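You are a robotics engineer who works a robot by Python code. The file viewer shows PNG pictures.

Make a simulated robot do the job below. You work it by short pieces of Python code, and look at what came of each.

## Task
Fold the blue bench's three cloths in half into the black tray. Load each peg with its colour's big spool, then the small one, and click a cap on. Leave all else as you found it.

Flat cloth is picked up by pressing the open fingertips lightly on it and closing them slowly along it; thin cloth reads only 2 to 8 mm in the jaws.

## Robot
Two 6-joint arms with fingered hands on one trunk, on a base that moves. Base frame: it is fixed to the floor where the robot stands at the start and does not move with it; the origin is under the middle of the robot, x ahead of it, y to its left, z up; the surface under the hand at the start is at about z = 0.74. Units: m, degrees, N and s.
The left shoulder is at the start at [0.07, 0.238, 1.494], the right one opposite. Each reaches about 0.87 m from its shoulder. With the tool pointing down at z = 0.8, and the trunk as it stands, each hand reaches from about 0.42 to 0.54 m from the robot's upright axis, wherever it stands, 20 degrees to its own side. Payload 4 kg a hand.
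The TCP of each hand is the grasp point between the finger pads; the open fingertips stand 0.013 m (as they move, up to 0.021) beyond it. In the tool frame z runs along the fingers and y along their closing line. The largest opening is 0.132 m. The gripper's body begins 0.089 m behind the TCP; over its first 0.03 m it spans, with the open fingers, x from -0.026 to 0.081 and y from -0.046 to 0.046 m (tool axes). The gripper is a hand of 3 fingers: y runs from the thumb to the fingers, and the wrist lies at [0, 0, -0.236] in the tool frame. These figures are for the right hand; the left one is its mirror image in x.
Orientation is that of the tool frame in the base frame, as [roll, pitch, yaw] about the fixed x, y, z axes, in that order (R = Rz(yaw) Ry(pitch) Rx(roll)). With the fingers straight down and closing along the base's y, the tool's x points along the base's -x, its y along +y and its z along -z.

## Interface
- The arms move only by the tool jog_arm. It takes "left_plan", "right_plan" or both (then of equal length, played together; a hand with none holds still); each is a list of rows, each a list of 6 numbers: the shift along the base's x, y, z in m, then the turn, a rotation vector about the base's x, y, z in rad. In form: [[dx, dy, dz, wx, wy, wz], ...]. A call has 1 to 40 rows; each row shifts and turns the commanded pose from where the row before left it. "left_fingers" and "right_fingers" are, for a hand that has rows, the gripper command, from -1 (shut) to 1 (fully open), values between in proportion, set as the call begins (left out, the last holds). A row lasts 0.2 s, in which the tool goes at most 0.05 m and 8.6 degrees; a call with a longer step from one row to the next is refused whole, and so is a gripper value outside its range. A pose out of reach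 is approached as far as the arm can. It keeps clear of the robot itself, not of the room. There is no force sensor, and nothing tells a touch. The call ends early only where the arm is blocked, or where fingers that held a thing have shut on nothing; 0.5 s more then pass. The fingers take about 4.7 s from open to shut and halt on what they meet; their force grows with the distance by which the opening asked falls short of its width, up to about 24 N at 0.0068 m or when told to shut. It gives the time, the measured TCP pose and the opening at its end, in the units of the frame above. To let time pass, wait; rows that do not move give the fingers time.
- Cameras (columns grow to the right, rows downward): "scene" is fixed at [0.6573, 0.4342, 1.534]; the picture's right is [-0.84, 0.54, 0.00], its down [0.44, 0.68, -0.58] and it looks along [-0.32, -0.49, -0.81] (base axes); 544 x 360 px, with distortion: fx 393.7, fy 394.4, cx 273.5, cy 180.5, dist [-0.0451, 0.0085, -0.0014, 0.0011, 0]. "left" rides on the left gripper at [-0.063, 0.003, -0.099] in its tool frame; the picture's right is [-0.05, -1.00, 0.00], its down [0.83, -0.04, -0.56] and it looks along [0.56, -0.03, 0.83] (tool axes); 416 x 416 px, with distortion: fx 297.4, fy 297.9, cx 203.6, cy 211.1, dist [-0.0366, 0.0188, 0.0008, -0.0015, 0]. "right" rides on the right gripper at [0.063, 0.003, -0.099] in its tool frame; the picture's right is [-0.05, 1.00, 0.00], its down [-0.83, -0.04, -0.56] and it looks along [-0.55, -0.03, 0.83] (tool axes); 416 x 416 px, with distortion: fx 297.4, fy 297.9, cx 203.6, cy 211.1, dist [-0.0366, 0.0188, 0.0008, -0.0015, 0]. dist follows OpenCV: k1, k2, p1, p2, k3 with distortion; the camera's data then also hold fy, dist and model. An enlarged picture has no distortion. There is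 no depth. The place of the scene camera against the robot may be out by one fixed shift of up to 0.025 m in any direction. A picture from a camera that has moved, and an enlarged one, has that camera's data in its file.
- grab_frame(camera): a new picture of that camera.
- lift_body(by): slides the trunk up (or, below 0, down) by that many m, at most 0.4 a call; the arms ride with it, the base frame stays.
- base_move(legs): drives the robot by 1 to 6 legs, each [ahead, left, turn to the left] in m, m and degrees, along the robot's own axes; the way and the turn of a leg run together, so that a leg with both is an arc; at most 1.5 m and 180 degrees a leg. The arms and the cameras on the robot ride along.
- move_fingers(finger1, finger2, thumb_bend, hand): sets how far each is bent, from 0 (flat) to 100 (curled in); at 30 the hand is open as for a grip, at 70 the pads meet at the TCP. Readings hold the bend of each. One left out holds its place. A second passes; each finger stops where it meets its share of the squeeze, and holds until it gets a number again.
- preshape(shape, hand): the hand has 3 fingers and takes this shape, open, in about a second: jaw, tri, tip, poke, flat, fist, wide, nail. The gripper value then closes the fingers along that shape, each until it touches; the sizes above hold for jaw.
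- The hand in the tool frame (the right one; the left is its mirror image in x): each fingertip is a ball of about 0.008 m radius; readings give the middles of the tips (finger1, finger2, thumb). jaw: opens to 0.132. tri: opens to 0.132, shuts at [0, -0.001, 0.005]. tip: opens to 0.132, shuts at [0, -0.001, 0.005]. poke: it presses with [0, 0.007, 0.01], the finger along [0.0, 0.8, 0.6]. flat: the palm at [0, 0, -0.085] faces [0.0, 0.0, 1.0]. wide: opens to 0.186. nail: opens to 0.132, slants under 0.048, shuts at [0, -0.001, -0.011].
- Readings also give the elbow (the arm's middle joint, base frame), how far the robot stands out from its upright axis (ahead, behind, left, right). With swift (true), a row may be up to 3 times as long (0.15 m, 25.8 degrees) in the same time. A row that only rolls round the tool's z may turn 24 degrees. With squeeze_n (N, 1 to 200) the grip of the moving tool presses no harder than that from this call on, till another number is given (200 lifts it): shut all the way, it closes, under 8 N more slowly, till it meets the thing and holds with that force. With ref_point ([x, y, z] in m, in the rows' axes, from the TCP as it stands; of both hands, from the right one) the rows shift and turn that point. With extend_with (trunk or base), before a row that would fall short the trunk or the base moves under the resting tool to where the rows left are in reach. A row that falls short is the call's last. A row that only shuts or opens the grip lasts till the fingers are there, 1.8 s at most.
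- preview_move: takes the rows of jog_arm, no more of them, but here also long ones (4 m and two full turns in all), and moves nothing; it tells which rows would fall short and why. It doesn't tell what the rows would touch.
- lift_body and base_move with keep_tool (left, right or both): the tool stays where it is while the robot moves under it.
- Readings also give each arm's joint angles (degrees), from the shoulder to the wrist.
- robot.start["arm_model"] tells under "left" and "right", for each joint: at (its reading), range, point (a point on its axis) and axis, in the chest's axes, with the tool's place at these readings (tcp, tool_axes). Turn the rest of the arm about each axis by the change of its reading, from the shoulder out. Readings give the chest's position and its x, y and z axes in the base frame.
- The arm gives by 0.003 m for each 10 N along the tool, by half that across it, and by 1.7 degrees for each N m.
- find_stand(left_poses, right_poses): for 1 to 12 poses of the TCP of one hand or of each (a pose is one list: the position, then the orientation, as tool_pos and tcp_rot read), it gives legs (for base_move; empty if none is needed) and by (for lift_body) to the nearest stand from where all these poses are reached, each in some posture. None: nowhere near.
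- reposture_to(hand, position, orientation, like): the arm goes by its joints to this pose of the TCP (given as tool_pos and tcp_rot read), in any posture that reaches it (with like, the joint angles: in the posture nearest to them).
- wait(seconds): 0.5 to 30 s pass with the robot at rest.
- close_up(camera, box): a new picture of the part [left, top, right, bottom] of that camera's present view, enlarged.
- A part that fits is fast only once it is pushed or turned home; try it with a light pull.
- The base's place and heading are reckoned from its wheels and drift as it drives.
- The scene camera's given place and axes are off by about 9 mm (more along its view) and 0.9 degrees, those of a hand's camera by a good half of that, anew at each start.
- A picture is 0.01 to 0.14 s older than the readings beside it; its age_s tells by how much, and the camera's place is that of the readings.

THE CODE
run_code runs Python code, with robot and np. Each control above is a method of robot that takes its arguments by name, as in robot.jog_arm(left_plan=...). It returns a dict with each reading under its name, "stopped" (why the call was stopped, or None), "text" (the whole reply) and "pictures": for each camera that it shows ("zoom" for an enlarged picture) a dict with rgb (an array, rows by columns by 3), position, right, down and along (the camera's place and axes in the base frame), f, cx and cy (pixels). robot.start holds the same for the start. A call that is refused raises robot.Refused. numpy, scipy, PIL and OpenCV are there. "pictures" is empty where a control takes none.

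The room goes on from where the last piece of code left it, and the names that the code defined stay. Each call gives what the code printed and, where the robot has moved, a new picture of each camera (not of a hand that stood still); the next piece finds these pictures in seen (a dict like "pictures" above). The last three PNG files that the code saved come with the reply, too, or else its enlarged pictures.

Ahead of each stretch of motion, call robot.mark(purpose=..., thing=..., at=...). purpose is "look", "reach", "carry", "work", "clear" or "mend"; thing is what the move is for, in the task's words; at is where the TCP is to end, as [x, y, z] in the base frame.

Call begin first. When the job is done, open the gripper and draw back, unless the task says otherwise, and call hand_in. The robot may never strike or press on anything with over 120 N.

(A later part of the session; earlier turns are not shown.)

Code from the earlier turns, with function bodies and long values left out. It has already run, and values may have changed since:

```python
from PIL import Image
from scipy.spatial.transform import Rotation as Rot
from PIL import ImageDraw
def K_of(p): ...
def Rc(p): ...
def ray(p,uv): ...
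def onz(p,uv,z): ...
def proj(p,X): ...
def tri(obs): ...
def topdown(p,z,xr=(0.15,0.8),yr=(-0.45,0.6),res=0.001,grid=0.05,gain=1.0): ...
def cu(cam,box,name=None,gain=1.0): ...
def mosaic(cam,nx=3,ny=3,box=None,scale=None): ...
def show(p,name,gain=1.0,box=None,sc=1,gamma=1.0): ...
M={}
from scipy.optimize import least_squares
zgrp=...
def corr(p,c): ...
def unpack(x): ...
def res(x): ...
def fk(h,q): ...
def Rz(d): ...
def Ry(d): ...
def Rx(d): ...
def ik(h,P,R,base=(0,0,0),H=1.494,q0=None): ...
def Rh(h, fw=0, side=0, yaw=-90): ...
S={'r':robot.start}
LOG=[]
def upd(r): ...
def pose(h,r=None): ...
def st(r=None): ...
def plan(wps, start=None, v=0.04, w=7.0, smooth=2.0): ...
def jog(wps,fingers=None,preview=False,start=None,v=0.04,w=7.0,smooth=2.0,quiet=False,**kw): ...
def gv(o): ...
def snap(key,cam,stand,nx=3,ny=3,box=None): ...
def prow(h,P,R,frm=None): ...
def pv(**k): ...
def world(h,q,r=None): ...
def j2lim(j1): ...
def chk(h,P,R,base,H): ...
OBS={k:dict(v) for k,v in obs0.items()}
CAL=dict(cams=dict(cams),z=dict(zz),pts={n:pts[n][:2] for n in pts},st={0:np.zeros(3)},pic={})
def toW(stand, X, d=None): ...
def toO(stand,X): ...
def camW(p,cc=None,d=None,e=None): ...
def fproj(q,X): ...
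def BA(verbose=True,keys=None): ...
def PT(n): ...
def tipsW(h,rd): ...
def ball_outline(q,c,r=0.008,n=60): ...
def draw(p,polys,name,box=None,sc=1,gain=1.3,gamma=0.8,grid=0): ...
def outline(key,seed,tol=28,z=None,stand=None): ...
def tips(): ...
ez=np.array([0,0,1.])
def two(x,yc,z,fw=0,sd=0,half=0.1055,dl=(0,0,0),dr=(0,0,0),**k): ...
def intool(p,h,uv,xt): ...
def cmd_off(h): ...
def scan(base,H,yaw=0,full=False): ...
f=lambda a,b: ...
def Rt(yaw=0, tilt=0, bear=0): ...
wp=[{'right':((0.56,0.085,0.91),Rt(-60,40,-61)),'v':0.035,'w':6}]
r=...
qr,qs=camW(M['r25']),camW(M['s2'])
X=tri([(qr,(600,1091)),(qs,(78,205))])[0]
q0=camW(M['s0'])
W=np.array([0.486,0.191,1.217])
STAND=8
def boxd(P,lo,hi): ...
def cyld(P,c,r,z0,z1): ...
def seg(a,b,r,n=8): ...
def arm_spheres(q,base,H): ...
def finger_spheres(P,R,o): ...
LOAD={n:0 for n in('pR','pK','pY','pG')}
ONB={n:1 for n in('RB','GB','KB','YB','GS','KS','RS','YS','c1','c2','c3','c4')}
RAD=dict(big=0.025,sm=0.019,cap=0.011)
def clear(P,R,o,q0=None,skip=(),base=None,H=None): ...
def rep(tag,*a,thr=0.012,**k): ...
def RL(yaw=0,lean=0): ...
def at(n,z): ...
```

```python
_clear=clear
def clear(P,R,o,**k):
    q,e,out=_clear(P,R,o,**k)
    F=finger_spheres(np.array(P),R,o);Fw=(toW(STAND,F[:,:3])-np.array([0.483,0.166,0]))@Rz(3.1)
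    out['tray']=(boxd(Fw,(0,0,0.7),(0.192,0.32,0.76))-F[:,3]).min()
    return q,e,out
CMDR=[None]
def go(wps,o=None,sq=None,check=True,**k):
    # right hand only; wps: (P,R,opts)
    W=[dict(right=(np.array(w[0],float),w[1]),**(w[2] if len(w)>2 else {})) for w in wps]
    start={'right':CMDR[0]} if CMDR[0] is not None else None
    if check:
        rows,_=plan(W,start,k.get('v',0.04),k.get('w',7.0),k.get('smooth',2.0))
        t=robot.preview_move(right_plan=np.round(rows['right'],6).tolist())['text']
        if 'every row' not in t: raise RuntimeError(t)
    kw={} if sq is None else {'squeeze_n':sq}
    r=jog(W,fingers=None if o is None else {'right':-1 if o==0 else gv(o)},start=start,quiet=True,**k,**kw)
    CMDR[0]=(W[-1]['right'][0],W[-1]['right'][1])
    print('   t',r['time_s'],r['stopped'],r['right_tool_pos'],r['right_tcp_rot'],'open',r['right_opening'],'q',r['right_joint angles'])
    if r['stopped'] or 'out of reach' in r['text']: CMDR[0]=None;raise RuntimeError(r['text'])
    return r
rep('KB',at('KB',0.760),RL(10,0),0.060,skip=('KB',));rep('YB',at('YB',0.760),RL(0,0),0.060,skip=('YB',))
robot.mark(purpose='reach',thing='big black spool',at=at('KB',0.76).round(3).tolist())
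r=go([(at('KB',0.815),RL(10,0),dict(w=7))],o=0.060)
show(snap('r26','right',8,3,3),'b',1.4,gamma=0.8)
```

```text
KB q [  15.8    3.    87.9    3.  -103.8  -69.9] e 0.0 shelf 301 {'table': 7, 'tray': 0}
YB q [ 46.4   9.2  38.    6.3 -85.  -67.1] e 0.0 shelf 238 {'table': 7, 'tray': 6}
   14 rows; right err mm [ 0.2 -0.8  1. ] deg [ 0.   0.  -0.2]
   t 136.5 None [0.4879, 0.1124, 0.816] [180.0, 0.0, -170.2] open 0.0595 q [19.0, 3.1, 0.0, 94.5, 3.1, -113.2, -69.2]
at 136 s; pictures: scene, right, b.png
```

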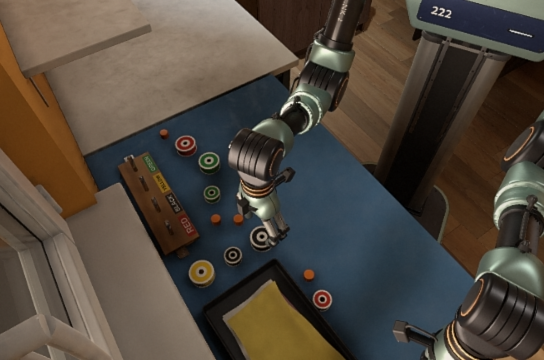

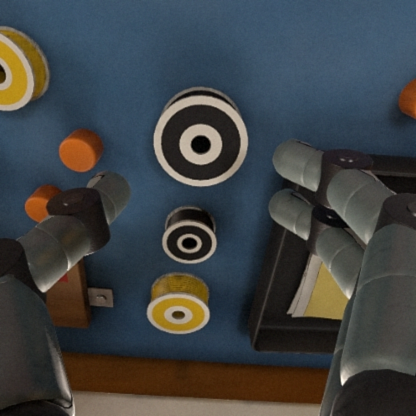

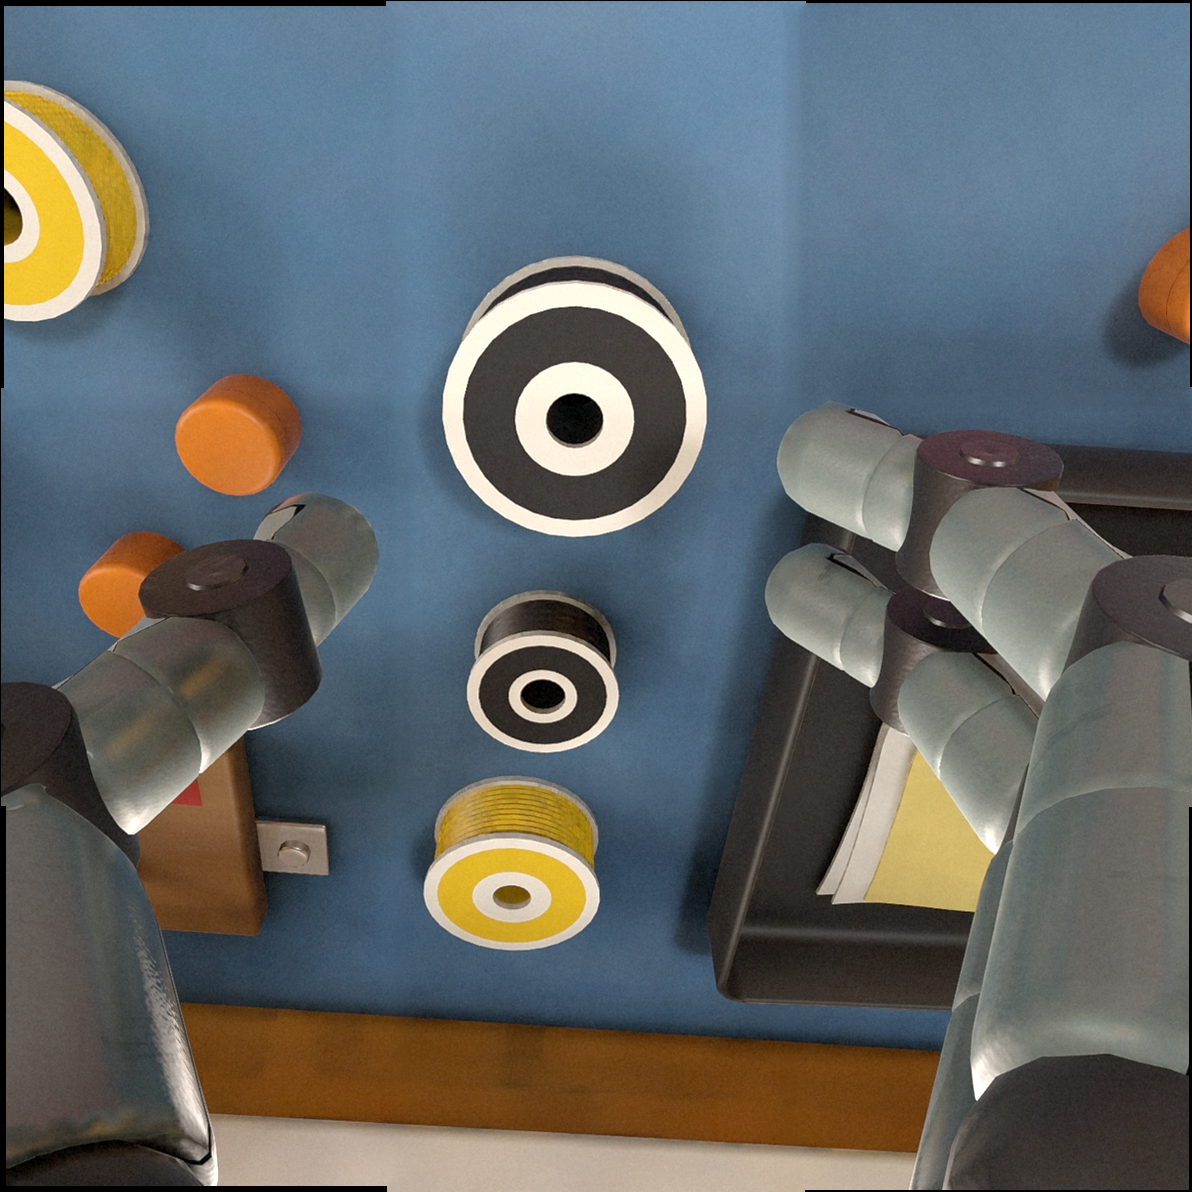

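```python
from scipy.ndimage import map_coordinates,gaussian_filter
def camO(p): return corr(p,CAL['cams'][p['cam']])     # camera in the odometry frame of its own stand
def ring_edges(q,img,C0,n0,r,sign,w,N=72):
    a=np.cross(n0,[0,1.,0]);a/=np.linalg.norm(a);b=np.cross(n0,a)
    th=np.linspace(0,2*np.pi,N,endpoint=False);rr=np.linspace(r-w,r+w,61)
    X=C0+rr[None,:,None]*(np.cos(th)[:,None,None]*a+np.sin(th)[:,None,None]*b)
    uv=fproj(q,X.reshape(-1,3)).reshape(N,len(rr),2)
    I=map_coordinates(img,[uv[...,1],uv[...,0]],order=1,cval=np.nan)
    g=sign*np.gradient(gaussian_filter(I,(0,1.2)),axis=1);out=[];gs=[]
    for i in range(N):
        if np.isnan(g[i]).any(): continue
        j=int(np.argmax(g[i]))
        if 1<j<len(rr)-2:
            d=(g[i,j-1]-g[i,j+1])/(2*(g[i,j-1]-2*g[i,j]+g[i,j+1])-1e-12)
            out.append(uv[i,j]+d*(uv[i,j+1]-uv[i,j-1])/2);gs.append(g[i,j])
    out,gs=np.array(out),np.array(gs)
    return out[gs>0.45*np.percentile(gs,75)] if len(gs) else out.reshape(0,2)
def fit_rings(q,C0,radii,signs,free='xyz',w=0.003,n0=(0,0,1.),img=None,iters=3):
    if img is None: img=gaussian_filter(q['rgb'].min(2).astype(float),0.7)
    C0=np.array(C0,float);n0=np.array(n0,float);radii=np.array(radii,float);o=q['position']
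    for it in range(iters):
        E=[ring_edges(q,img,C0,n0,r,s,w if it==0 else max(w/2,0.0012)) for r,s in zip(radii,signs)]
        V=[ray(q,e) if len(e) else np.zeros((0,3)) for e in E]
        def un(x):
            C=C0+np.r_[x[:2],x[2] if 'z' in free else 0]*1e-3
            n=n0+(np.r_[x[3:5],0]*0.02 if 't' in free else 0);n=n/np.linalg.norm(n)
            return C,n,radii+(x[5:]*1e-3 if 'r' in free else 0)
        def f(x):
            C,n,rs=un(x)
            return np.r_[np.concatenate([(np.linalg.norm(o+v*(((C-o)@n)/(v@n))[:,None]-C,axis=1)-r)*1e3 for v,r in zip(V,rs)]),x*1e-3]
        s=least_squares(f,np.zeros(5+len(radii)),loss='cauchy',f_scale=0.15);C0,n0,radii=un(s.x)
    return dict(C=C0,n=n0,r=radii,N=[len(e) for e in E],med=float(np.median(np.abs(s.fun))),E=E)
OBS['r26']=dict(KB=(574.5,420),KS=(542.5,695),YB=(511.5,896),c3=(229,447))
BA(False)
q=camO(M['r26'])
for n,rs,sg in(('KB',[0.0057,0.0115,0.0213,0.025],[1,-1,1,-1]),('KS',[0.0057,0.0087,0.0162,0.019],[1,-1,1,-1]),('YB',[0.0057,0.0115,0.0213,0.025],[1,-1,1,-1])):
    F=fit_rings(q,toO(8,PT(n)),rs,sg,free='xyr',w=0.0015);print(n,F['C'],toO(8,PT(n)),F['r'],F['N'],F['med'])
qr,qs=camW(M['r26']),camW(M['s23'])
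print('rim corner',tri([(qr,(724,994)),(qs,(104,362))]))
print('rim right edge',[ (z,onz(qr,[(808,520),(716,975)],z)[:,:2].round(4).tolist(),onz(qs,[(480,82),(125,334)],z)[:,:2].round(4).tolist()) for z in(0.758,0.764)])
print({g:round(v,4) for g,v in CAL['z'].items()},CAL['st'][8])
```

```text
KB [0.4878 0.1124 0.7642] [0.4876 0.1126 0.7642] [0.0057 0.0118 0.0221 0.0261] [72, 72, 72, 72] 0.02598496773229767
KS [0.5628 0.1137 0.7601] [0.5619 0.114  0.7601] [0.0057 0.0087 0.0161 0.0192] [72, 72, 72, 69] 0.033048222572246155
YB [0.6378 0.1125 0.7642] [0.6369 0.1127 0.7642] [0.0057 0.0118 0.0221 0.0262] [59, 72, 72, 72] 0.04566866102330294
rim corner (array([0.6667, 0.1837, 0.7681]), [0.0008, 0.0008])
rim right edge [(0.758, [[0.5009, 0.1662], [0.6729, 0.1831]], [[0.4989, 0.1654], [0.6555, 0.1763]]), (0.764, [[0.498, 0.1639], [0.6637, 0.1803]], [[0.5002, 0.1676], [0.6556, 0.1784]])]
{'cl': np.float64(0.7424), 't': np.float64(0.7396), 'big': np.float64(0.7642), 'sm': np.float64(0.7601), 'cap': np.float64(0.7561), 'rk': np.float64(0.7504), 'pg': np.float64(0.8075)} [-0.0057  0.0019 -0.0045]
at 136 s; pictures: none, as the robot has not moved
```

```python
RAD['big']=0.026
def clear(P,R,o,**k):
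    q,e,out=_clear(P,R,o,**k)
    F=finger_spheres(np.array(P),R,o);Fw=(toW(STAND,F[:,:3])-np.array([0.483,0.165,0]))@Rz(3.4)
    out['tray']=(boxd(Fw,(0,0,0.7),(0.19,0.32,0.765))-F[:,3]).min()
    return q,e,out
RINGS=dict(big=([0.0057,0.0117,0.0221,0.026],[1,-1,1,-1]),sm=([0.0057,0.0086,0.01615,0.019],[1,-1,1,-1]))
def shut(n,sq=12):
    r=upd(robot.jog_arm(right_plan=[[0,0,0,0,0,0]]*n,right_fingers=-1,squeeze_n=sq))
    print('   shut t',r['time_s'],r['stopped'],r['right_tool_pos'],r['right_tcp_rot'],'open',r['right_opening'],r['right_fingertips']);return r
def inhand(kind,key=None,z0=None,draw_=None):
    p=mosaic('right',1,1,box=[110,100,300,290]);p['stand']=STAND;p['read']=LOG[-1]
    if key: M[key]=p
    q=camO(p);P,R=pose('right');rs,sg=RINGS[kind]
    C0=P+R@HOLD['C'];n0=R@HOLD['n']
    F=fit_rings(q,C0,rs[1:],sg[1:],free='xy',w=0.003,n0=n0,iters=2)
    F=fit_rings(q,F['C'],rs,sg,free='xyzt',w=0.0012,n0=n0,iters=2)
    HOLD['C']=(F['C']-P)@R;HOLD['n']=F['n']@R
    print('   in hand: top centre (tool)',HOLD['C'],'world',F['C'],'tilt deg',np.degrees(F['n'][:2]).round(1),'N',F['N'],'res',round(F['med'],3))
    if draw_: draw(p,[(e[i:i+1],'lime') for e in F['E'] for i in range(0,len(e),3)],draw_,sc=2)
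    return F
HOLD={}
def expect(C):
    P,R=pose('right');HOLD['C']=(np.array(C)-P)@R;HOLD['n']=ez@R
Pg=np.array([0.4877,0.1125,0.759]);rep('KB',Pg,RL(25,0),0.060,skip=('KB',))
go([(Pg+ez*0.022,RL(25,0),dict(v=0.02,w=6)),(Pg,RL(25,0),dict(v=0.012))],smooth=1.5)
shut(3);ONB['KB']=0
expect([0.4877,0.1125,0.7642]);F=inhand('big',draw_='a')
```

```text
KB q [  15.8    3.1   87.8    3.1 -103.7  -84.9] e 0.0 shelf 300 {'table': 5, 'tray': 3}
   6 rows; right err mm [ 0.4 -0.1  0.4] deg [-0.08  0.41 -0.4 ]
   t 138.1 None [0.4881, 0.1124, 0.7594] [179.9, -0.4, -155.4] open 0.0595 q [17.0, 2.9, 0.0, 86.7, 3.0, -104.0, -84.3]
   shut t 140.3 None [0.4879, 0.1123, 0.7594] [179.9, -0.4, -155.4] open 0.043 [[0.0121, 0.0296, 0.0057], [-0.0122, 0.0298, 0.0054], [-0.0008, -0.0295, 0.0031]]
   in hand: top centre (tool) [-0.0001  0.0012 -0.005 ] world [0.4875 0.1134 0.7644] tilt deg [0.  0.1] N [61, 72, 72, 72] res 0.049
at 140 s; pictures: scene, right, a.png
```

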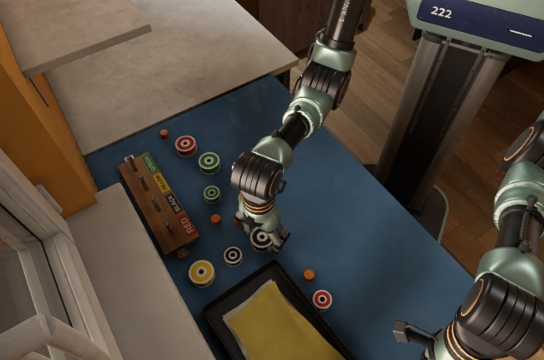

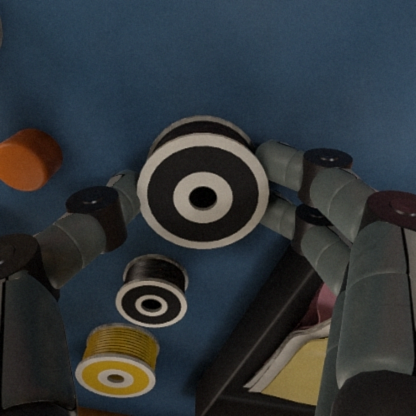

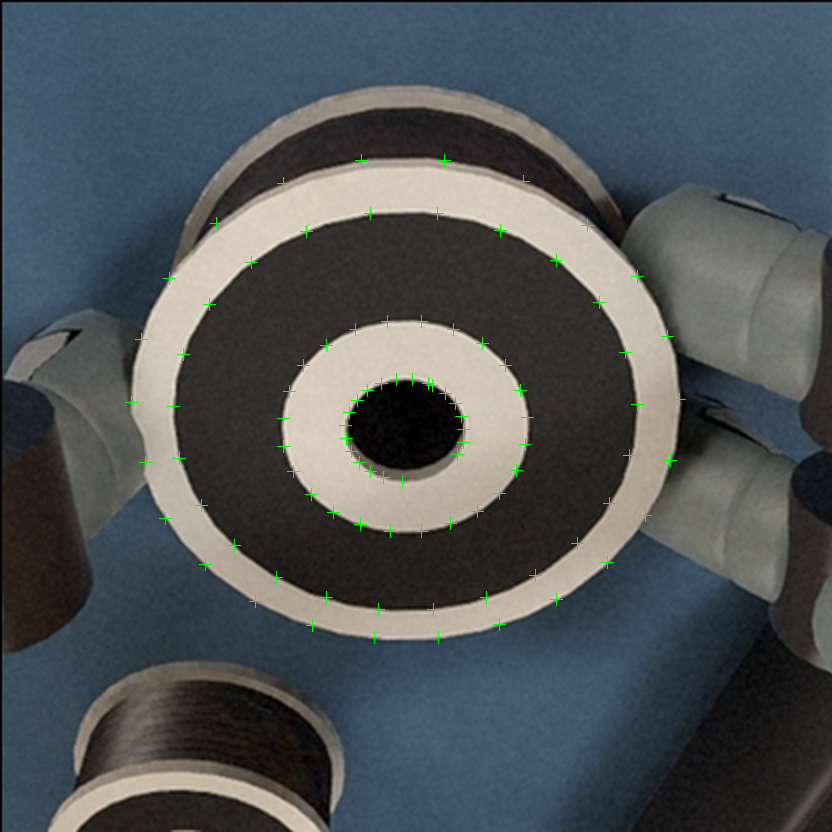

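```python
robot.mark(purpose='carry',thing='big black spool',at=at('pK',0.777).round(3).tolist())
pv_=at('pK',0.842)+np.array([-0.078,0.012,0])
go([(Pg+ez*0.03,RL(25,0),dict(v=0.02)),(pv_,RL(0,0),dict(v=0.035))])
F=inhand('big')
show(snap('r27','right',8,3,2,box=[40,220,380,416]),'b',1.6,gamma=0.8)
```

```text
10 rows; right err mm [0.3 0.2 0.5] deg [ 0.1  0.4 -0.1]
   t 142.7 None [0.5739, -0.0666, 0.8425] [179.9, -0.4, 179.9] open 0.043 q [18.5, 36.5, 0.0, 87.7, 36.3, -106.7, -60.9]
   in hand: top centre (tool) [-0.0002  0.0015 -0.0051] world [ 0.5741 -0.0651  0.8476] tilt deg [0.2 0.1] N [72, 72, 72, 67] res 0.048
at 143 s; pictures: scene, right, b.png
```

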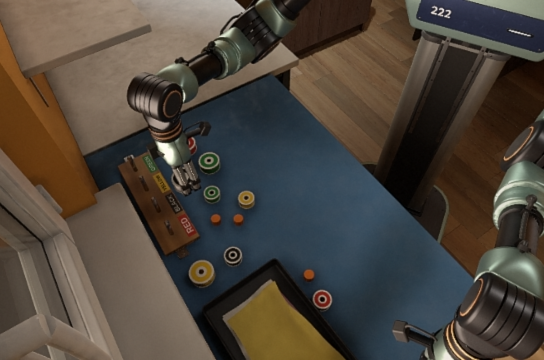

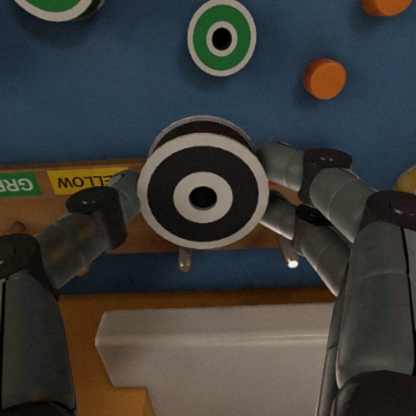

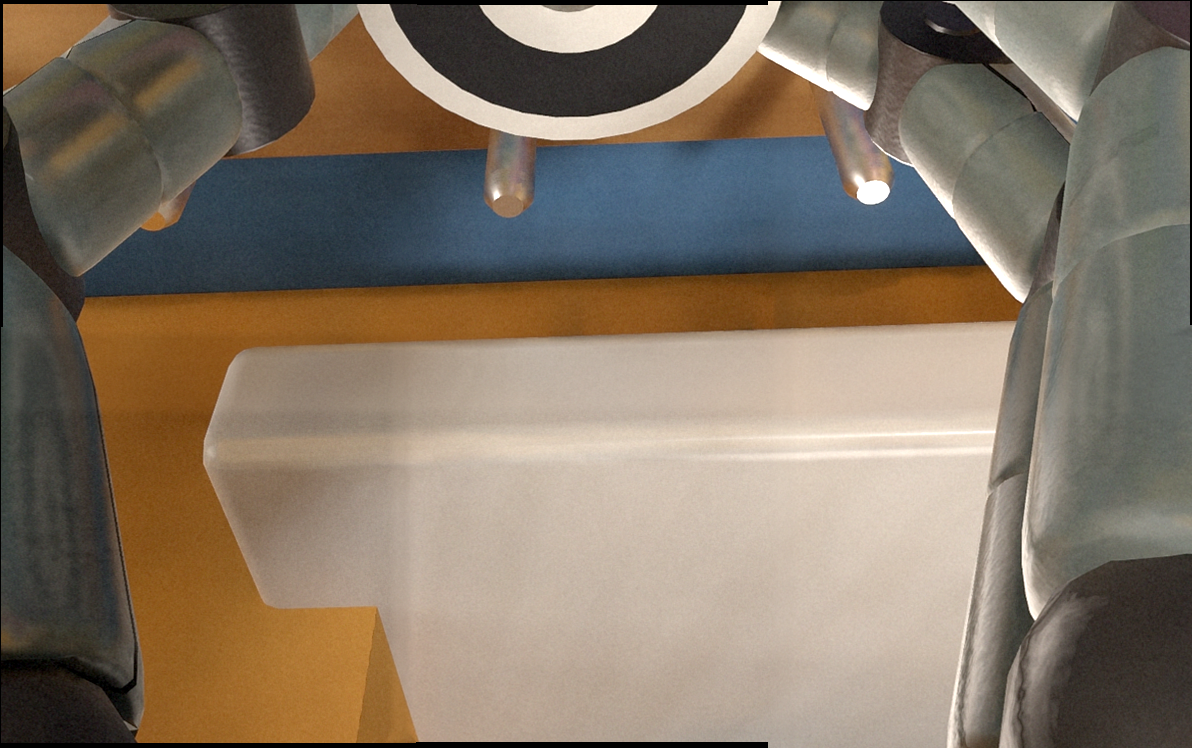

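```python
def circ(C,r,n=(0,0,1.),N=40):
    n=np.array(n,float);a=np.cross(n,[0,1.,0]);a/=np.linalg.norm(a);b=np.cross(n,a);t=np.linspace(0,2*np.pi,N)
    return np.array(C)+r*(np.outer(np.cos(t),a)+np.outer(np.sin(t),b))
def pegview(items,name,half=40,sc=5,gain=1.6):
    ims=[]
    for k,n in items:
        q=camW(M[k],e=CAL['pic'].get(k));X=PT(n);c=fproj(q,X[None])[0]
        pol=[(fproj(q,circ(X,0.003)),'lime'),(c,'red'),(fproj(q,circ(X-ez*0.004,0.0046)),(0,255,255,120))]
        I=draw(M[k],pol,None,box=[c[0]-half,c[1]-half,c[0]+half,c[1]+half],sc=sc,gain=gain,grid=20);ImageDraw.Draw(I).text((5,I.height-14),k+' '+n+' '+str(c.round(1)),fill='white');ims.append(np.array(I.resize((2*half*sc,2*half*sc))))
    while len(ims)%4: ims.append(ims[0]*0)
    Image.fromarray(np.vstack([np.hstack(ims[i:i+4]) for i in range(0,len(ims),4)])).save(name+'.png')
OBS['r27']=dict(pK=(507.5,205),pR=(873,192),pY=(153,219))
BA(False)
pegview([('r27','pY'),('r27','pK'),('r27','pR'),('r24','pR'),('r25','pG'),('r25','pY'),('r25','pK'),('r25','pR'),('r0','pG'),('r0','pY'),('r0','pK'),('r0','pR')],'a',half=36)
for n in('pR','pK','pY','pG'): print(n,toO(8,PT(n)))
print(CAL['pic']['r27'])
```

```text
pR [ 0.6505 -0.0094  0.8075]
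pK [ 0.6511 -0.0796  0.8075]
pY [ 0.6517 -0.1493  0.8075]
pG [ 0.6523 -0.219   0.8075]
[ 0.0003  0.0003  0.0001 -0.0004  0.0005 -0.0002]
at 143 s; pictures: a.png
```

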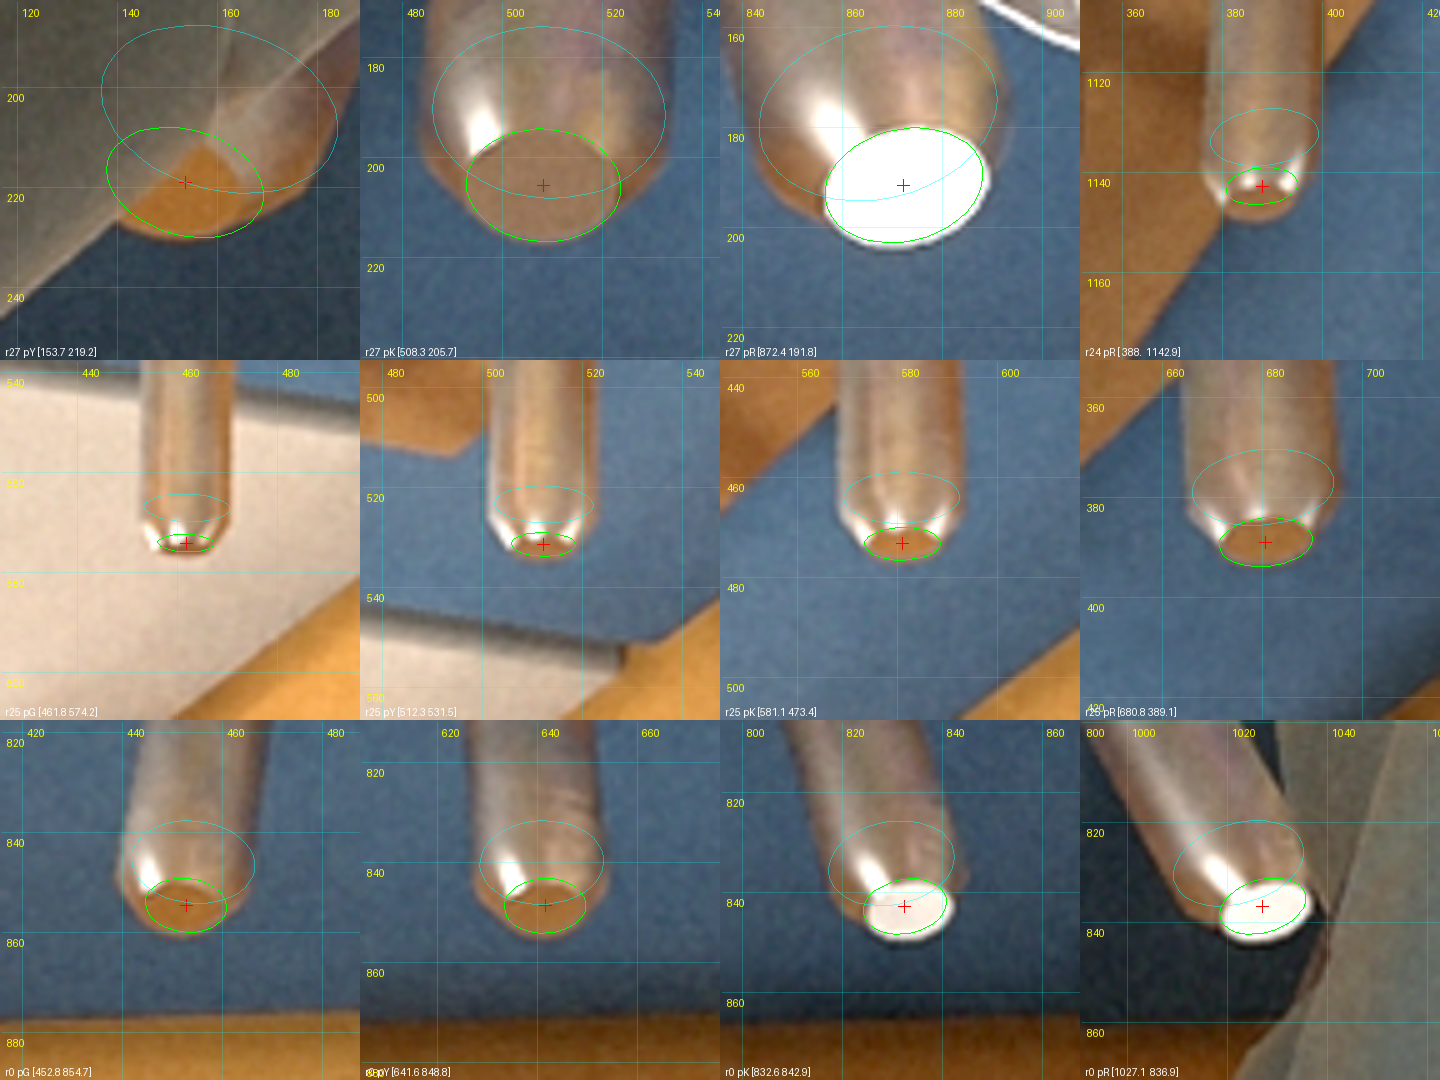

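```python
q=camO(M['r27']);d=onz(q,[(508.3,205.7),(872.6,192),(153.7,219.5)],0.8075);print(d)
off=(d-np.array([toO(8,PT(n)) for n in('pK','pR','pY')])).mean(0);print(off)
PEG={n:toO(8,PT(n))+off*0.7 for n in LOAD};print(PEG)
def over(n,zb,R,h):
    # TCP that puts the middle of the held thing's underside (h below its top) on the peg's axis at height zb
    b=HOLD['C']-HOLD['n']*h
    return np.r_[PEG[n][:2],zb]-R@b
R=RL(0,0)
for z in(0.82,0.79,0.758): rep(str(z),over('pK',z,R,0.024),R,0.052,skip=('pK',))
go([(over('pK',0.820,R,0.024),R,dict(v=0.025)),(over('pK',0.815,R,0.024),R,dict(n=1.5)),(over('pK',0.7995,R,0.024),R,dict(v=0.005))],smooth=1.5)
F=inhand('big',draw_='a');print(F['C']-PEG['pK'])
```

```text
[[ 0.6507 -0.08    0.8075]
 [ 0.6501 -0.0098  0.8075]
 [ 0.6513 -0.1497  0.8075]]
[-0.0004 -0.0004  0.    ]
{'pR': array([ 0.6502, -0.0097,  0.8075]), 'pK': array([ 0.6508, -0.0799,  0.8075]), 'pY': array([ 0.6514, -0.1496,  0.8075]), 'pG': array([ 0.6521, -0.2193,  0.8075])}
0.82 q [  33.2   33.6   63.8   28.1 -100.7  -74.2] e 0.0 shelf 83 {}
0.79 q [ 32.7  32.2  59.7  26.8 -96.3 -75.5] e 0.0 shelf 91 {}
0.758 q [ 32.9  30.6  54.2  25.3 -91.1 -77.1] e 0.0 shelf 101 {'rack': 11, 'pR': 7, 'pY': 3}
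   10 rows; right err mm [-0.3  0.4  0.3] deg [ 0.1  0.4 -0. ]
   t 145.1 None [0.6503, -0.0809, 0.8187] [179.9, -0.4, 180.0] open 0.043 q [33.8, 32.2, 0.0, 60.6, 26.7, -98.2, -74.9]
   in hand: top centre (tool) [-0.0002  0.0017 -0.0051] world [ 0.6505 -0.0792  0.8238] tilt deg [0.1 0.2] N [64, 72, 72, 68] res 0.047
[-0.0003  0.0006  0.0163]
at 145 s; pictures: scene, right, a.png
```

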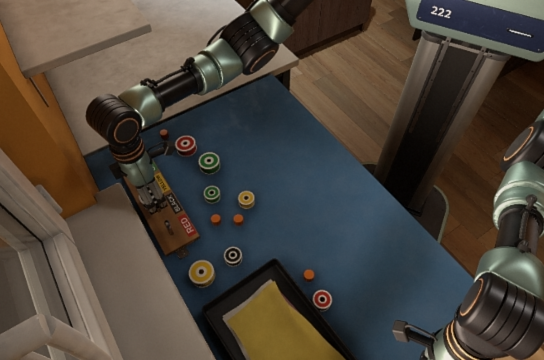

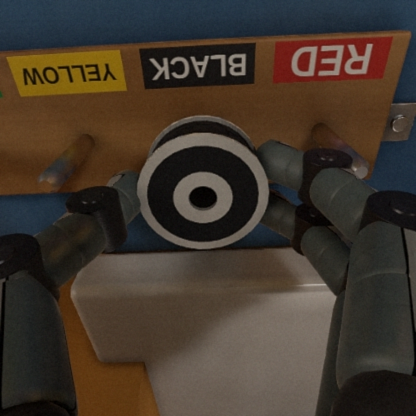

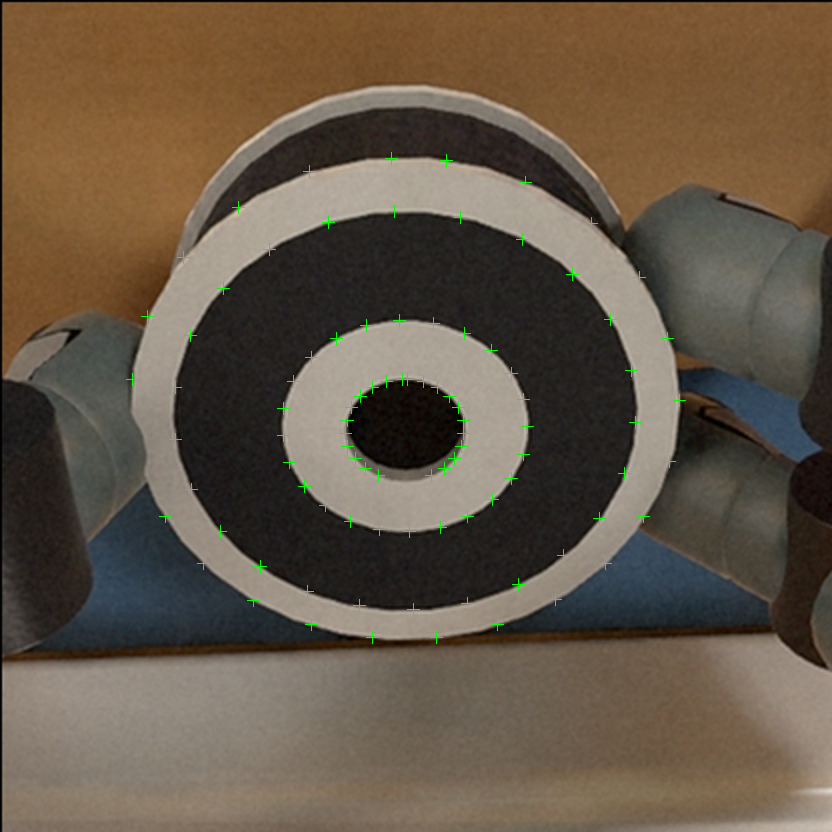

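```python
Pp=over('pK',0.757,R,0.024)+np.array([0.0002,-0.0004,0])
go([(Pp,R,dict(v=0.013))],smooth=1.5)
F=inhand('big');print(F['C']-PEG['pK'])
assert abs(pose('right')[0][2]-Pp[2])<0.0015
LOAD['pK']=1
robot.mark(purpose='clear',thing='big black spool',at=(Pp+ez*0.06).round(3).tolist())
go([(Pp,R,dict(n=2.0)),(Pp+ez*0.02,R,dict(v=0.012)),(np.r_[Pp[:2],0.838],R,dict(v=0.025))],o=0.056,smooth=1.5)
p=mosaic('right',1,1,box=[110,60,300,250]);show(p,'a',1.6,sc=2)
F=fit_rings(camO(p),np.r_[PEG['pK'][:2],0.776],*RINGS['big'],free='xyz',w=0.0015);print(F['C'],F['N'],F['med'])
```

```text
5 rows; right err mm [ 0.1  0.2 -0.1] deg [ 0.1  0.4 -0. ]
   t 146.6 None [0.6508, -0.0816, 0.7758] [179.9, -0.4, 180.0] open 0.043 q [34.0, 30.1, 0.0, 53.2, 24.8, -91.2, -77.1]
   in hand: top centre (tool) [-0.0003  0.0017 -0.005 ] world [ 0.6511 -0.0799  0.7808] tilt deg [0.1 0.2] N [27, 55, 62, 52] res 0.057
[ 0.0003 -0.     -0.0267]
   7 rows; right err mm [-0.1  1.   0.8] deg [ 0.1  0.4 -0. ]
   t 149.0 None [0.6506, -0.0808, 0.8388] [179.9, -0.4, 180.0] open 0.0553 q [34.3, 33.0, 0.0, 63.2, 27.5, -101.1, -74.1]
[ 0.6508 -0.08    0.7768] [31, 60, 70, 67] 0.08881700958219066
at 149 s; pictures: scene, right, a.png
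```

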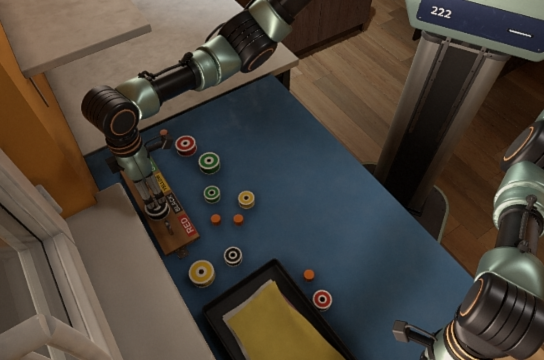

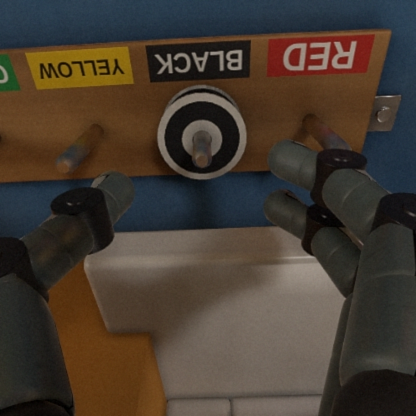

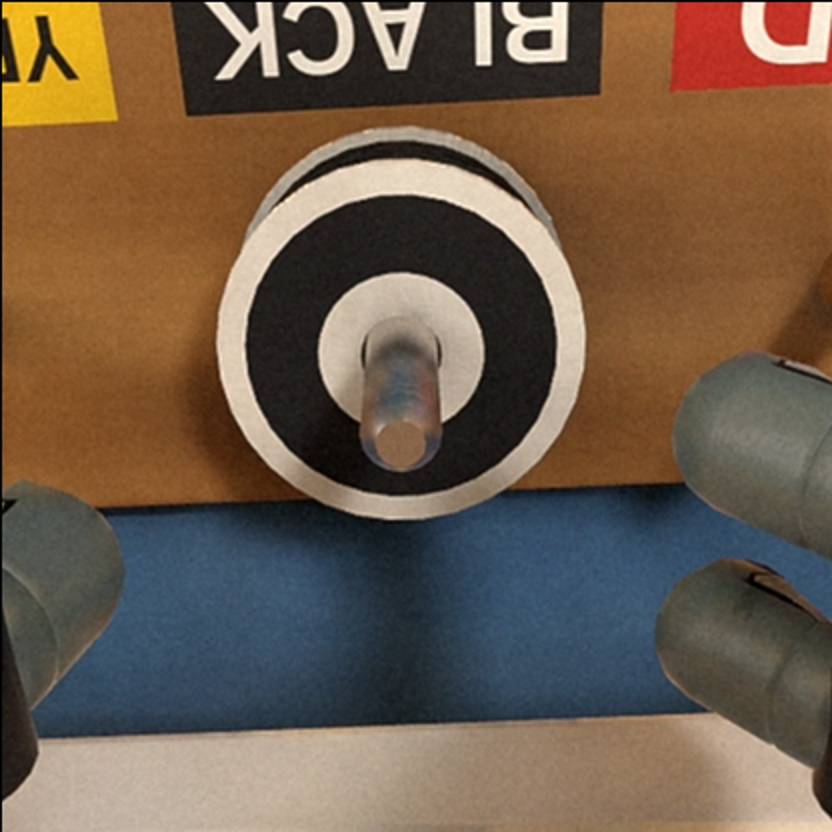

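```python
def sweep(wps,o,skip=(),step=1,**k):
    W=[dict(right=(np.array(w[0],float),w[1]),**(w[2] if len(w)>2 else {})) for w in wps]
    cur=CMDR[0] or pose('right');rows,_=plan(W,{'right':cur},k.get('v',0.04),k.get('w',7.0),k.get('smooth',2.0))
    P,R=cur;q=S['r']['right_joint angles'];worst={};emax=0
    for i,row in enumerate(rows['right']):
        P=P+row[:3];R=Rot.from_rotvec(row[3:]).as_matrix()@R
        q,e,c=clear(P,R,o,q0=q,skip=skip);emax=max(emax,e)
        for n,v in c.items():
            if v<worst.get(n,(9,))[0]: worst[n]=(v,i)
    print('   sweep',len(rows['right']),'rows, ik',emax,'shelf',round(worst['shelf'][0]*1000),{n:(round(v*1000),i) for n,(v,i) in worst.items() if v<0.008 and n!='shelf'})
    return min(v for n,(v,i) in worst.items() if n!='table'),worst['shelf'][0]
NAME=dict(RB='big red spool',GB='big green spool',KB='big black spool',YB='big yellow spool',RS='small red spool',GS='small green spool',KS='small black spool',YS='small yellow spool',c1='cap',c2='cap',c3='cap',c4='cap')
DIM=dict(big=dict(h=0.024,zg=0.759,o=0.060,rel=0.056,hold=0.046),sm=dict(h=0.020,zg=0.756,o=0.047,rel=0.042,hold=0.032),cap=dict(h=0.016,zg=0.755,o=0.032,rel=0.030,hold=0.018))
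def pick(n,R,via=(),xy=None,zg=None,o=None,up=0.045,run=True,minc=0.0,nshut=3,grip=True):
    k=zgrp[n];D=DIM[k];C=toO(STAND,PT(n));o=o or D['o'];zg=zg or D['zg']
    if xy is not None: C[:2]=xy
    P=np.r_[C[:2],zg-0.005]-R@np.array([0,0,0.005])
    wps=list(via)+[(P+ez*up,R,dict(v=0.035)),(P+ez*0.018,R,dict(v=0.02)),(P,R,dict(v=0.011))]
    m,sh=sweep(wps,o,skip=(n,),smooth=1.5)
    if not run: return
    assert m>=minc and sh>0.012
    robot.mark(purpose='reach',thing=NAME[n],at=P.round(3).tolist())
    go(wps,o=o,smooth=1.5)
    if not grip: return
    shut(nshut);ONB[n]=0;expect(C)
    if k!='cap': return inhand(k,draw_='a')
def place(n,peg,R,zb,via=(),run=True,stop_at=None,minc=0.0):
    k=zgrp[n];D=DIM[k];h=D['h'];P0,R0=CMDR[0]
    wps=list(via)+[(over(peg,0.821,R,h),R,dict(v=0.035)),(over(peg,0.814,R,h),R,dict(n=1.5)),(over(peg,0.801,R,h),R,dict(v=0.006))]
    if stop_at is None: wps+=[(over(peg,zb,R,h),R,dict(v=0.013))]
    m,sh=sweep(wps,D['hold'],skip=(peg,),smooth=1.5)
    if not run: return
    assert m>=minc and sh>0.012
    robot.mark(purpose='carry',thing=NAME[n],at=over(peg,zb,R,h).round(3).tolist())
    go(wps,smooth=1.5)
    F=inhand(k,draw_='a');print('   top vs peg',F['C']-PEG[peg])
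    assert abs(pose('right')[0][2]-CMDR[0][0][2])<0.002
def release(n,peg,ztop=0.838,o=None):
    k=zgrp[n];D=DIM[k];P,R=CMDR[0];LOAD[peg]+=1
    robot.mark(purpose='clear',thing=NAME[n],at=np.r_[P[:2],ztop].round(3).tolist())
    wps=[(P,R,dict(n=2.0)),(P+ez*0.02,R,dict(v=0.012)),(np.r_[P[:2],ztop],R,dict(v=0.025))]
    sweep(wps,o or D['rel'],skip=(peg,),smooth=1.5)
    go(wps,o=o or D['rel'],smooth=1.5)
    p=mosaic('right',1,1,box=[110,60,300,250]);show(p,'b',1.6,sc=2)
    if k!='cap':
        F=fit_rings(camO(p),np.r_[PEG[peg][:2],0.7765 if k=='big' else 0.7965],*RINGS[k],free='xyz',w=0.0015);print('   on peg',F['C'],F['C']-PEG[peg],F['N'],round(F['med'],3))
F=pick('YB',RL(0,0),via=[(np.array([0.638,0.06,0.835]),RL(0,0),dict(v=0.04))],xy=(0.6375,0.1125),zg=0.760,up=0.055)
```

```text
sweep 11 rows, ik 0 shelf 92 {'table': (6, 10), 'tray': (2, 10)}
   11 rows; right err mm [-0.8  0.6  0.3] deg [-0.   0.4 -0. ]
   t 152.5 None [0.6367, 0.1131, 0.7603] [-180.0, -0.4, 180.0] open 0.0592 q [48.1, 9.0, 0.0, 35.9, 6.2, -84.5, -67.0]
   shut t 154.3 None [0.637, 0.1132, 0.7602] [-180.0, -0.4, 180.0] open 0.0448 [[0.0126, 0.0285, 0.0058], [-0.0121, 0.0274, 0.0051], [-0.0003, -0.0338, 0.0043]]
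   in hand: top centre (tool) [ 0.0004 -0.0012 -0.0045] world [0.6366 0.112  0.7647] tilt deg [0.2 0.2] N [70, 72, 72, 71] res 0.036
at 154 s; pictures: scene, right, a.png
```

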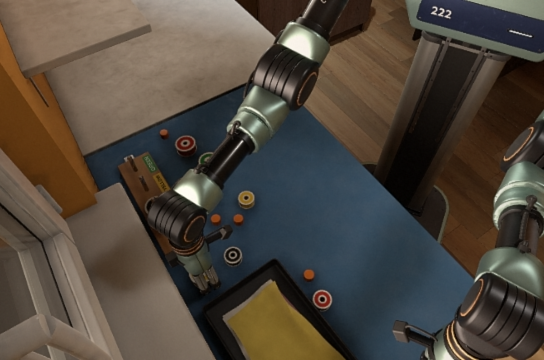

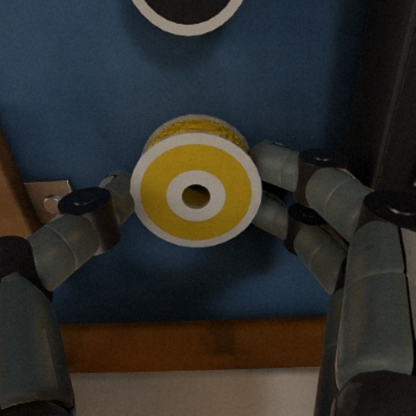

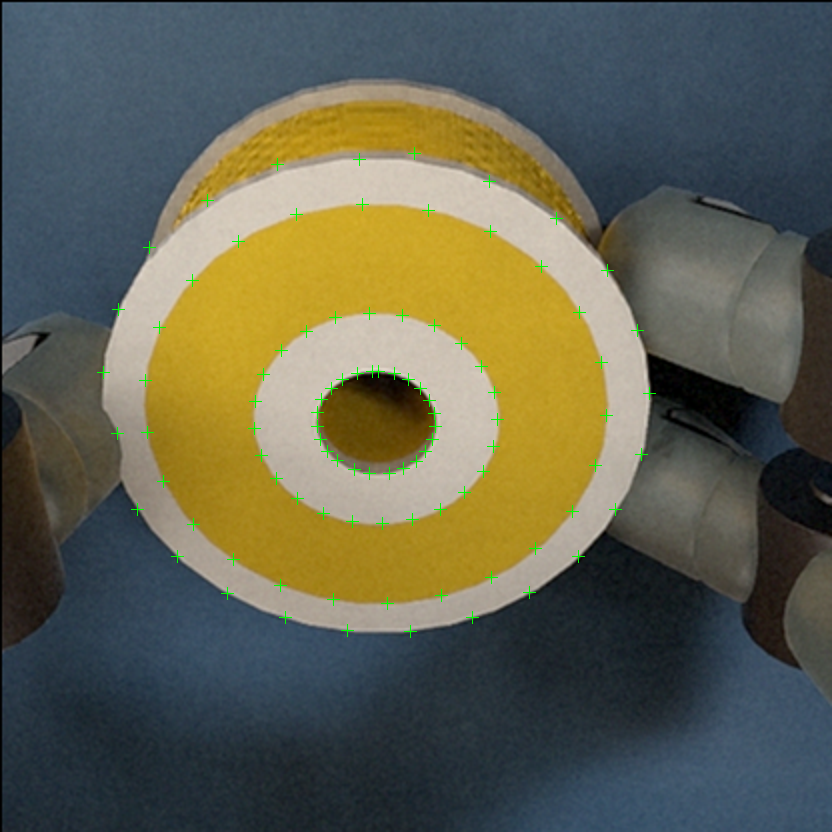

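```python
R=RL(0,0)
place('YB','pY',R,0.757,via=[(np.array([0.637,0.111,0.79]),R,dict(v=0.02)),(np.array([0.641,0.07,0.843]),R,dict(v=0.03))])
release('YB','pY')
```

```text
sweep 19 rows, ik 0 shelf 37 {'pK': (-1, 18), 'pG': (5, 18)}
Traceback (most recent call last):
  File "code95", line 2, in <module>
    place('YB','pY',R,0.757,via=[(np.array([0.637,0.111,0.79]),R,dict(v=0.02)),(np.array([0.641,0.07,0.843]),R,dict(v=0.03))])
    ~~~~~^^^^^^^^^^^^^^^^^^^^^^^^^^^^^^^^^^^^^^^^^^^^^^^^^^^^^^^^^^^^^^^^^^^^^^^^^^^^^^^^^^^^^^^^^^^^^^^^^^^^^^^^^^^^^^^^^^^^^
  File "code94", line 33, in place
    assert m>=minc and sh>0.012
           ^^^^^^^^^^^^^^^^^^^^
AssertionError
at 154 s; pictures: none, as the robot has not moved
```

```python
R=RL(50,0)
via=[(np.array([0.637,0.111,0.79]),RL(0,0),dict(v=0.02)),(np.array([0.638,0.07,0.845]),RL(0,0),dict(v=0.03))]
place('YB','pY',R,0.757,via=via,run=False)
rep('open',over('pY',0.757,R,0.024),R,0.056,skip=('pY',));rep('open',over('pY',0.79,R,0.024),R,0.056,skip=('pY',))
```

```text
sweep 20 rows, ik 0 shelf 36 {'pK': (8, 19)}
open q [  29.9   37.6   52.6   31.9  -88.9 -131.6] e 0.0 shelf 55 {'rack': 10, 'pK': 7}
open q [  29.3   39.8   58.4   34.   -93.9 -129.4] e 0.0 shelf 43 {}
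at 154 s; pictures: none, as the robot has not moved
```

```python
place('YB','pY',R,0.757,via=via)
release('YB','pY')
```

```text
sweep 20 rows, ik 0 shelf 36 {'pK': (8, 19)}
   20 rows; right err mm [-1.2 -0.5  0. ] deg [-0.29  0.12  0.  ]
   t 158.9 None [0.6494, -0.149, 0.7765] [-179.9, -0.3, -130.0] open 0.0444 q [30.2, 37.3, 0.0, 53.3, 31.4, -89.5, -130.8]
   in hand: top centre (tool) [ 0.0008 -0.0023 -0.0044] world [ 0.6506 -0.151   0.7809] tilt deg [-0.5  0. ] N [38, 60, 62, 55] res 0.051
   top vs peg [-0.0008 -0.0014 -0.0266]
   sweep 7 rows, ik 0 shelf 36 {'pK': (7, 0)}
   7 rows; right err mm [-1.   0.5  1.1] deg [-0.22  0.05  0.  ]
   t 161.6 None [0.6496, -0.148, 0.8391] [-179.9, -0.2, -130.0] open 0.0556 q [30.0, 41.1, 0.0, 63.0, 35.0, -98.6, -127.2]
   on peg [ 0.6509 -0.1511  0.7763] [-0.0005 -0.0015 -0.0312] [43, 62, 72, 68] 0.063
at 162 s; pictures: scene, right, a.png, b.png
```

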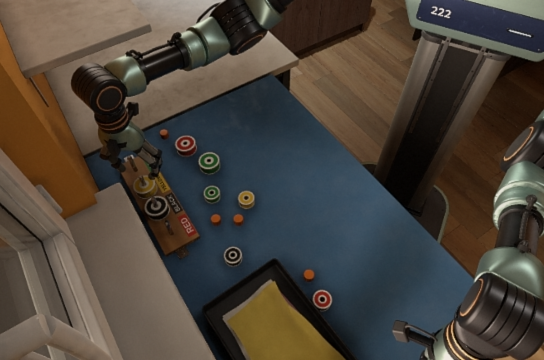

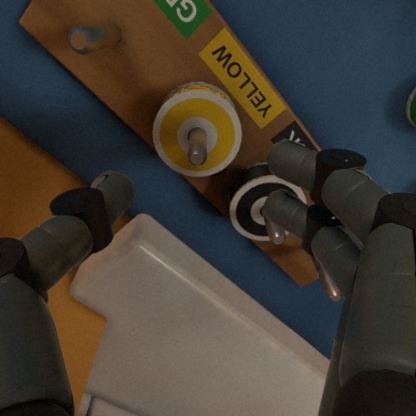

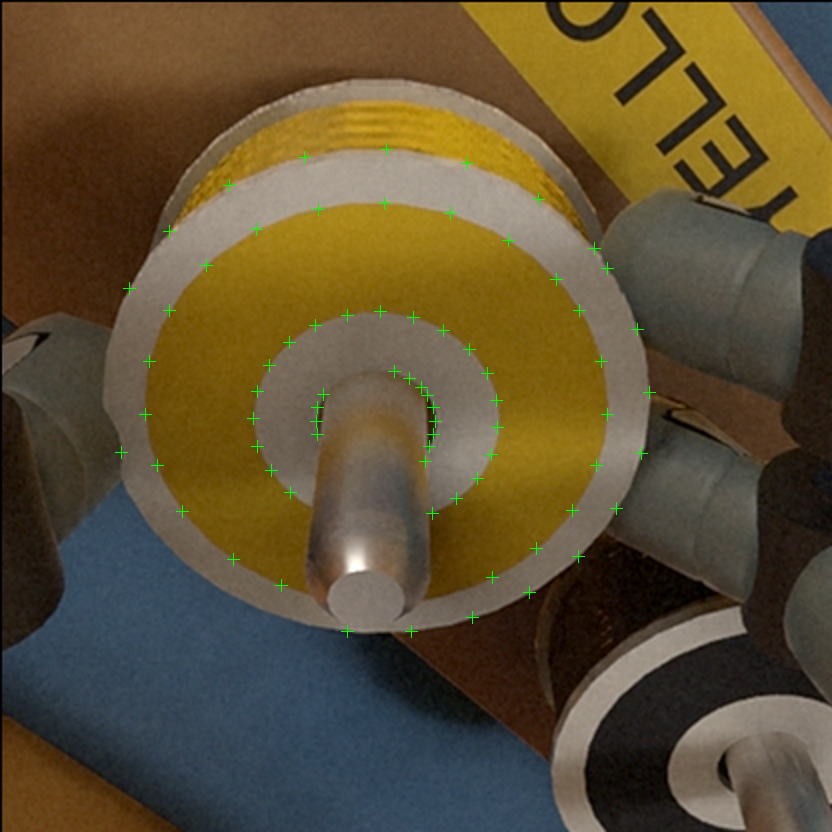

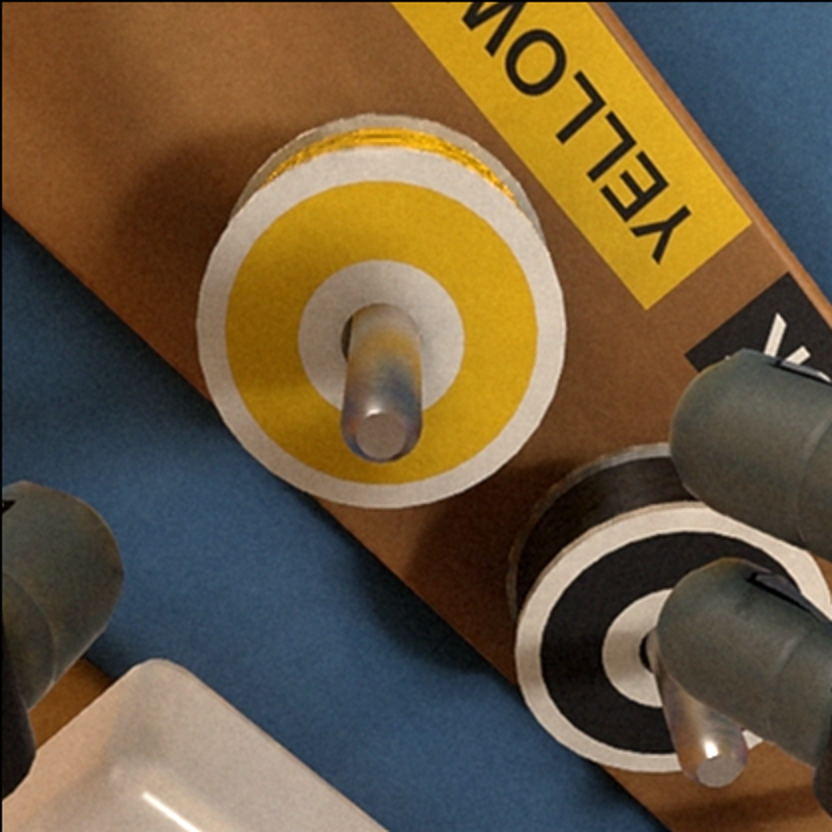

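```python
p=snap('r28','right',8,3,3,box=[40,0,380,340])
q=camO(p);OBS['r28']={n:tuple(fproj(q,PEG[n][None])[0]) for n in PEG}
def pegview2(k,names,name,half=45,sc=4,gain=2.0):
    ims=[];q=camO(M[k])
    for n in names:
        X=PEG[n];c=fproj(q,X[None])[0]
        pol=[(fproj(q,circ(X,0.003)),'lime'),(c,'red'),(fproj(q,circ(X-ez*0.003,0.005)),(0,255,255,120))]
        I=draw(M[k],pol,None,box=[c[0]-half,c[1]-half,c[0]+half,c[1]+half],sc=sc,gain=gain,grid=10);ImageDraw.Draw(I).text((5,I.height-14),k+' '+n+' '+str(c.round(1)),fill='white');ims.append(np.array(I.resize((2*half*sc,2*half*sc))))
    Image.fromarray(np.hstack(ims)).save(name+'.png')
del OBS['r28']
pegview2('r28',['pG','pY','pK','pR'],'a')
print(cmd_off('right').mean(0), CMDR[0][0]-pose('right')[0])
R=RL(-40,14)
pick('GB',R,via=[(np.array([0.56,-0.14,0.835]),RL(15,8),dict(v=0.035))],zg=0.7575,run=False)
```

```text
[ 0.0004  0.0005 -0.0003] [ 0.001  -0.0005 -0.0011]
   sweep 18 rows, ik 0 shelf 22 {'table': (1, 17)}
at 162 s; pictures: scene, a.png
```

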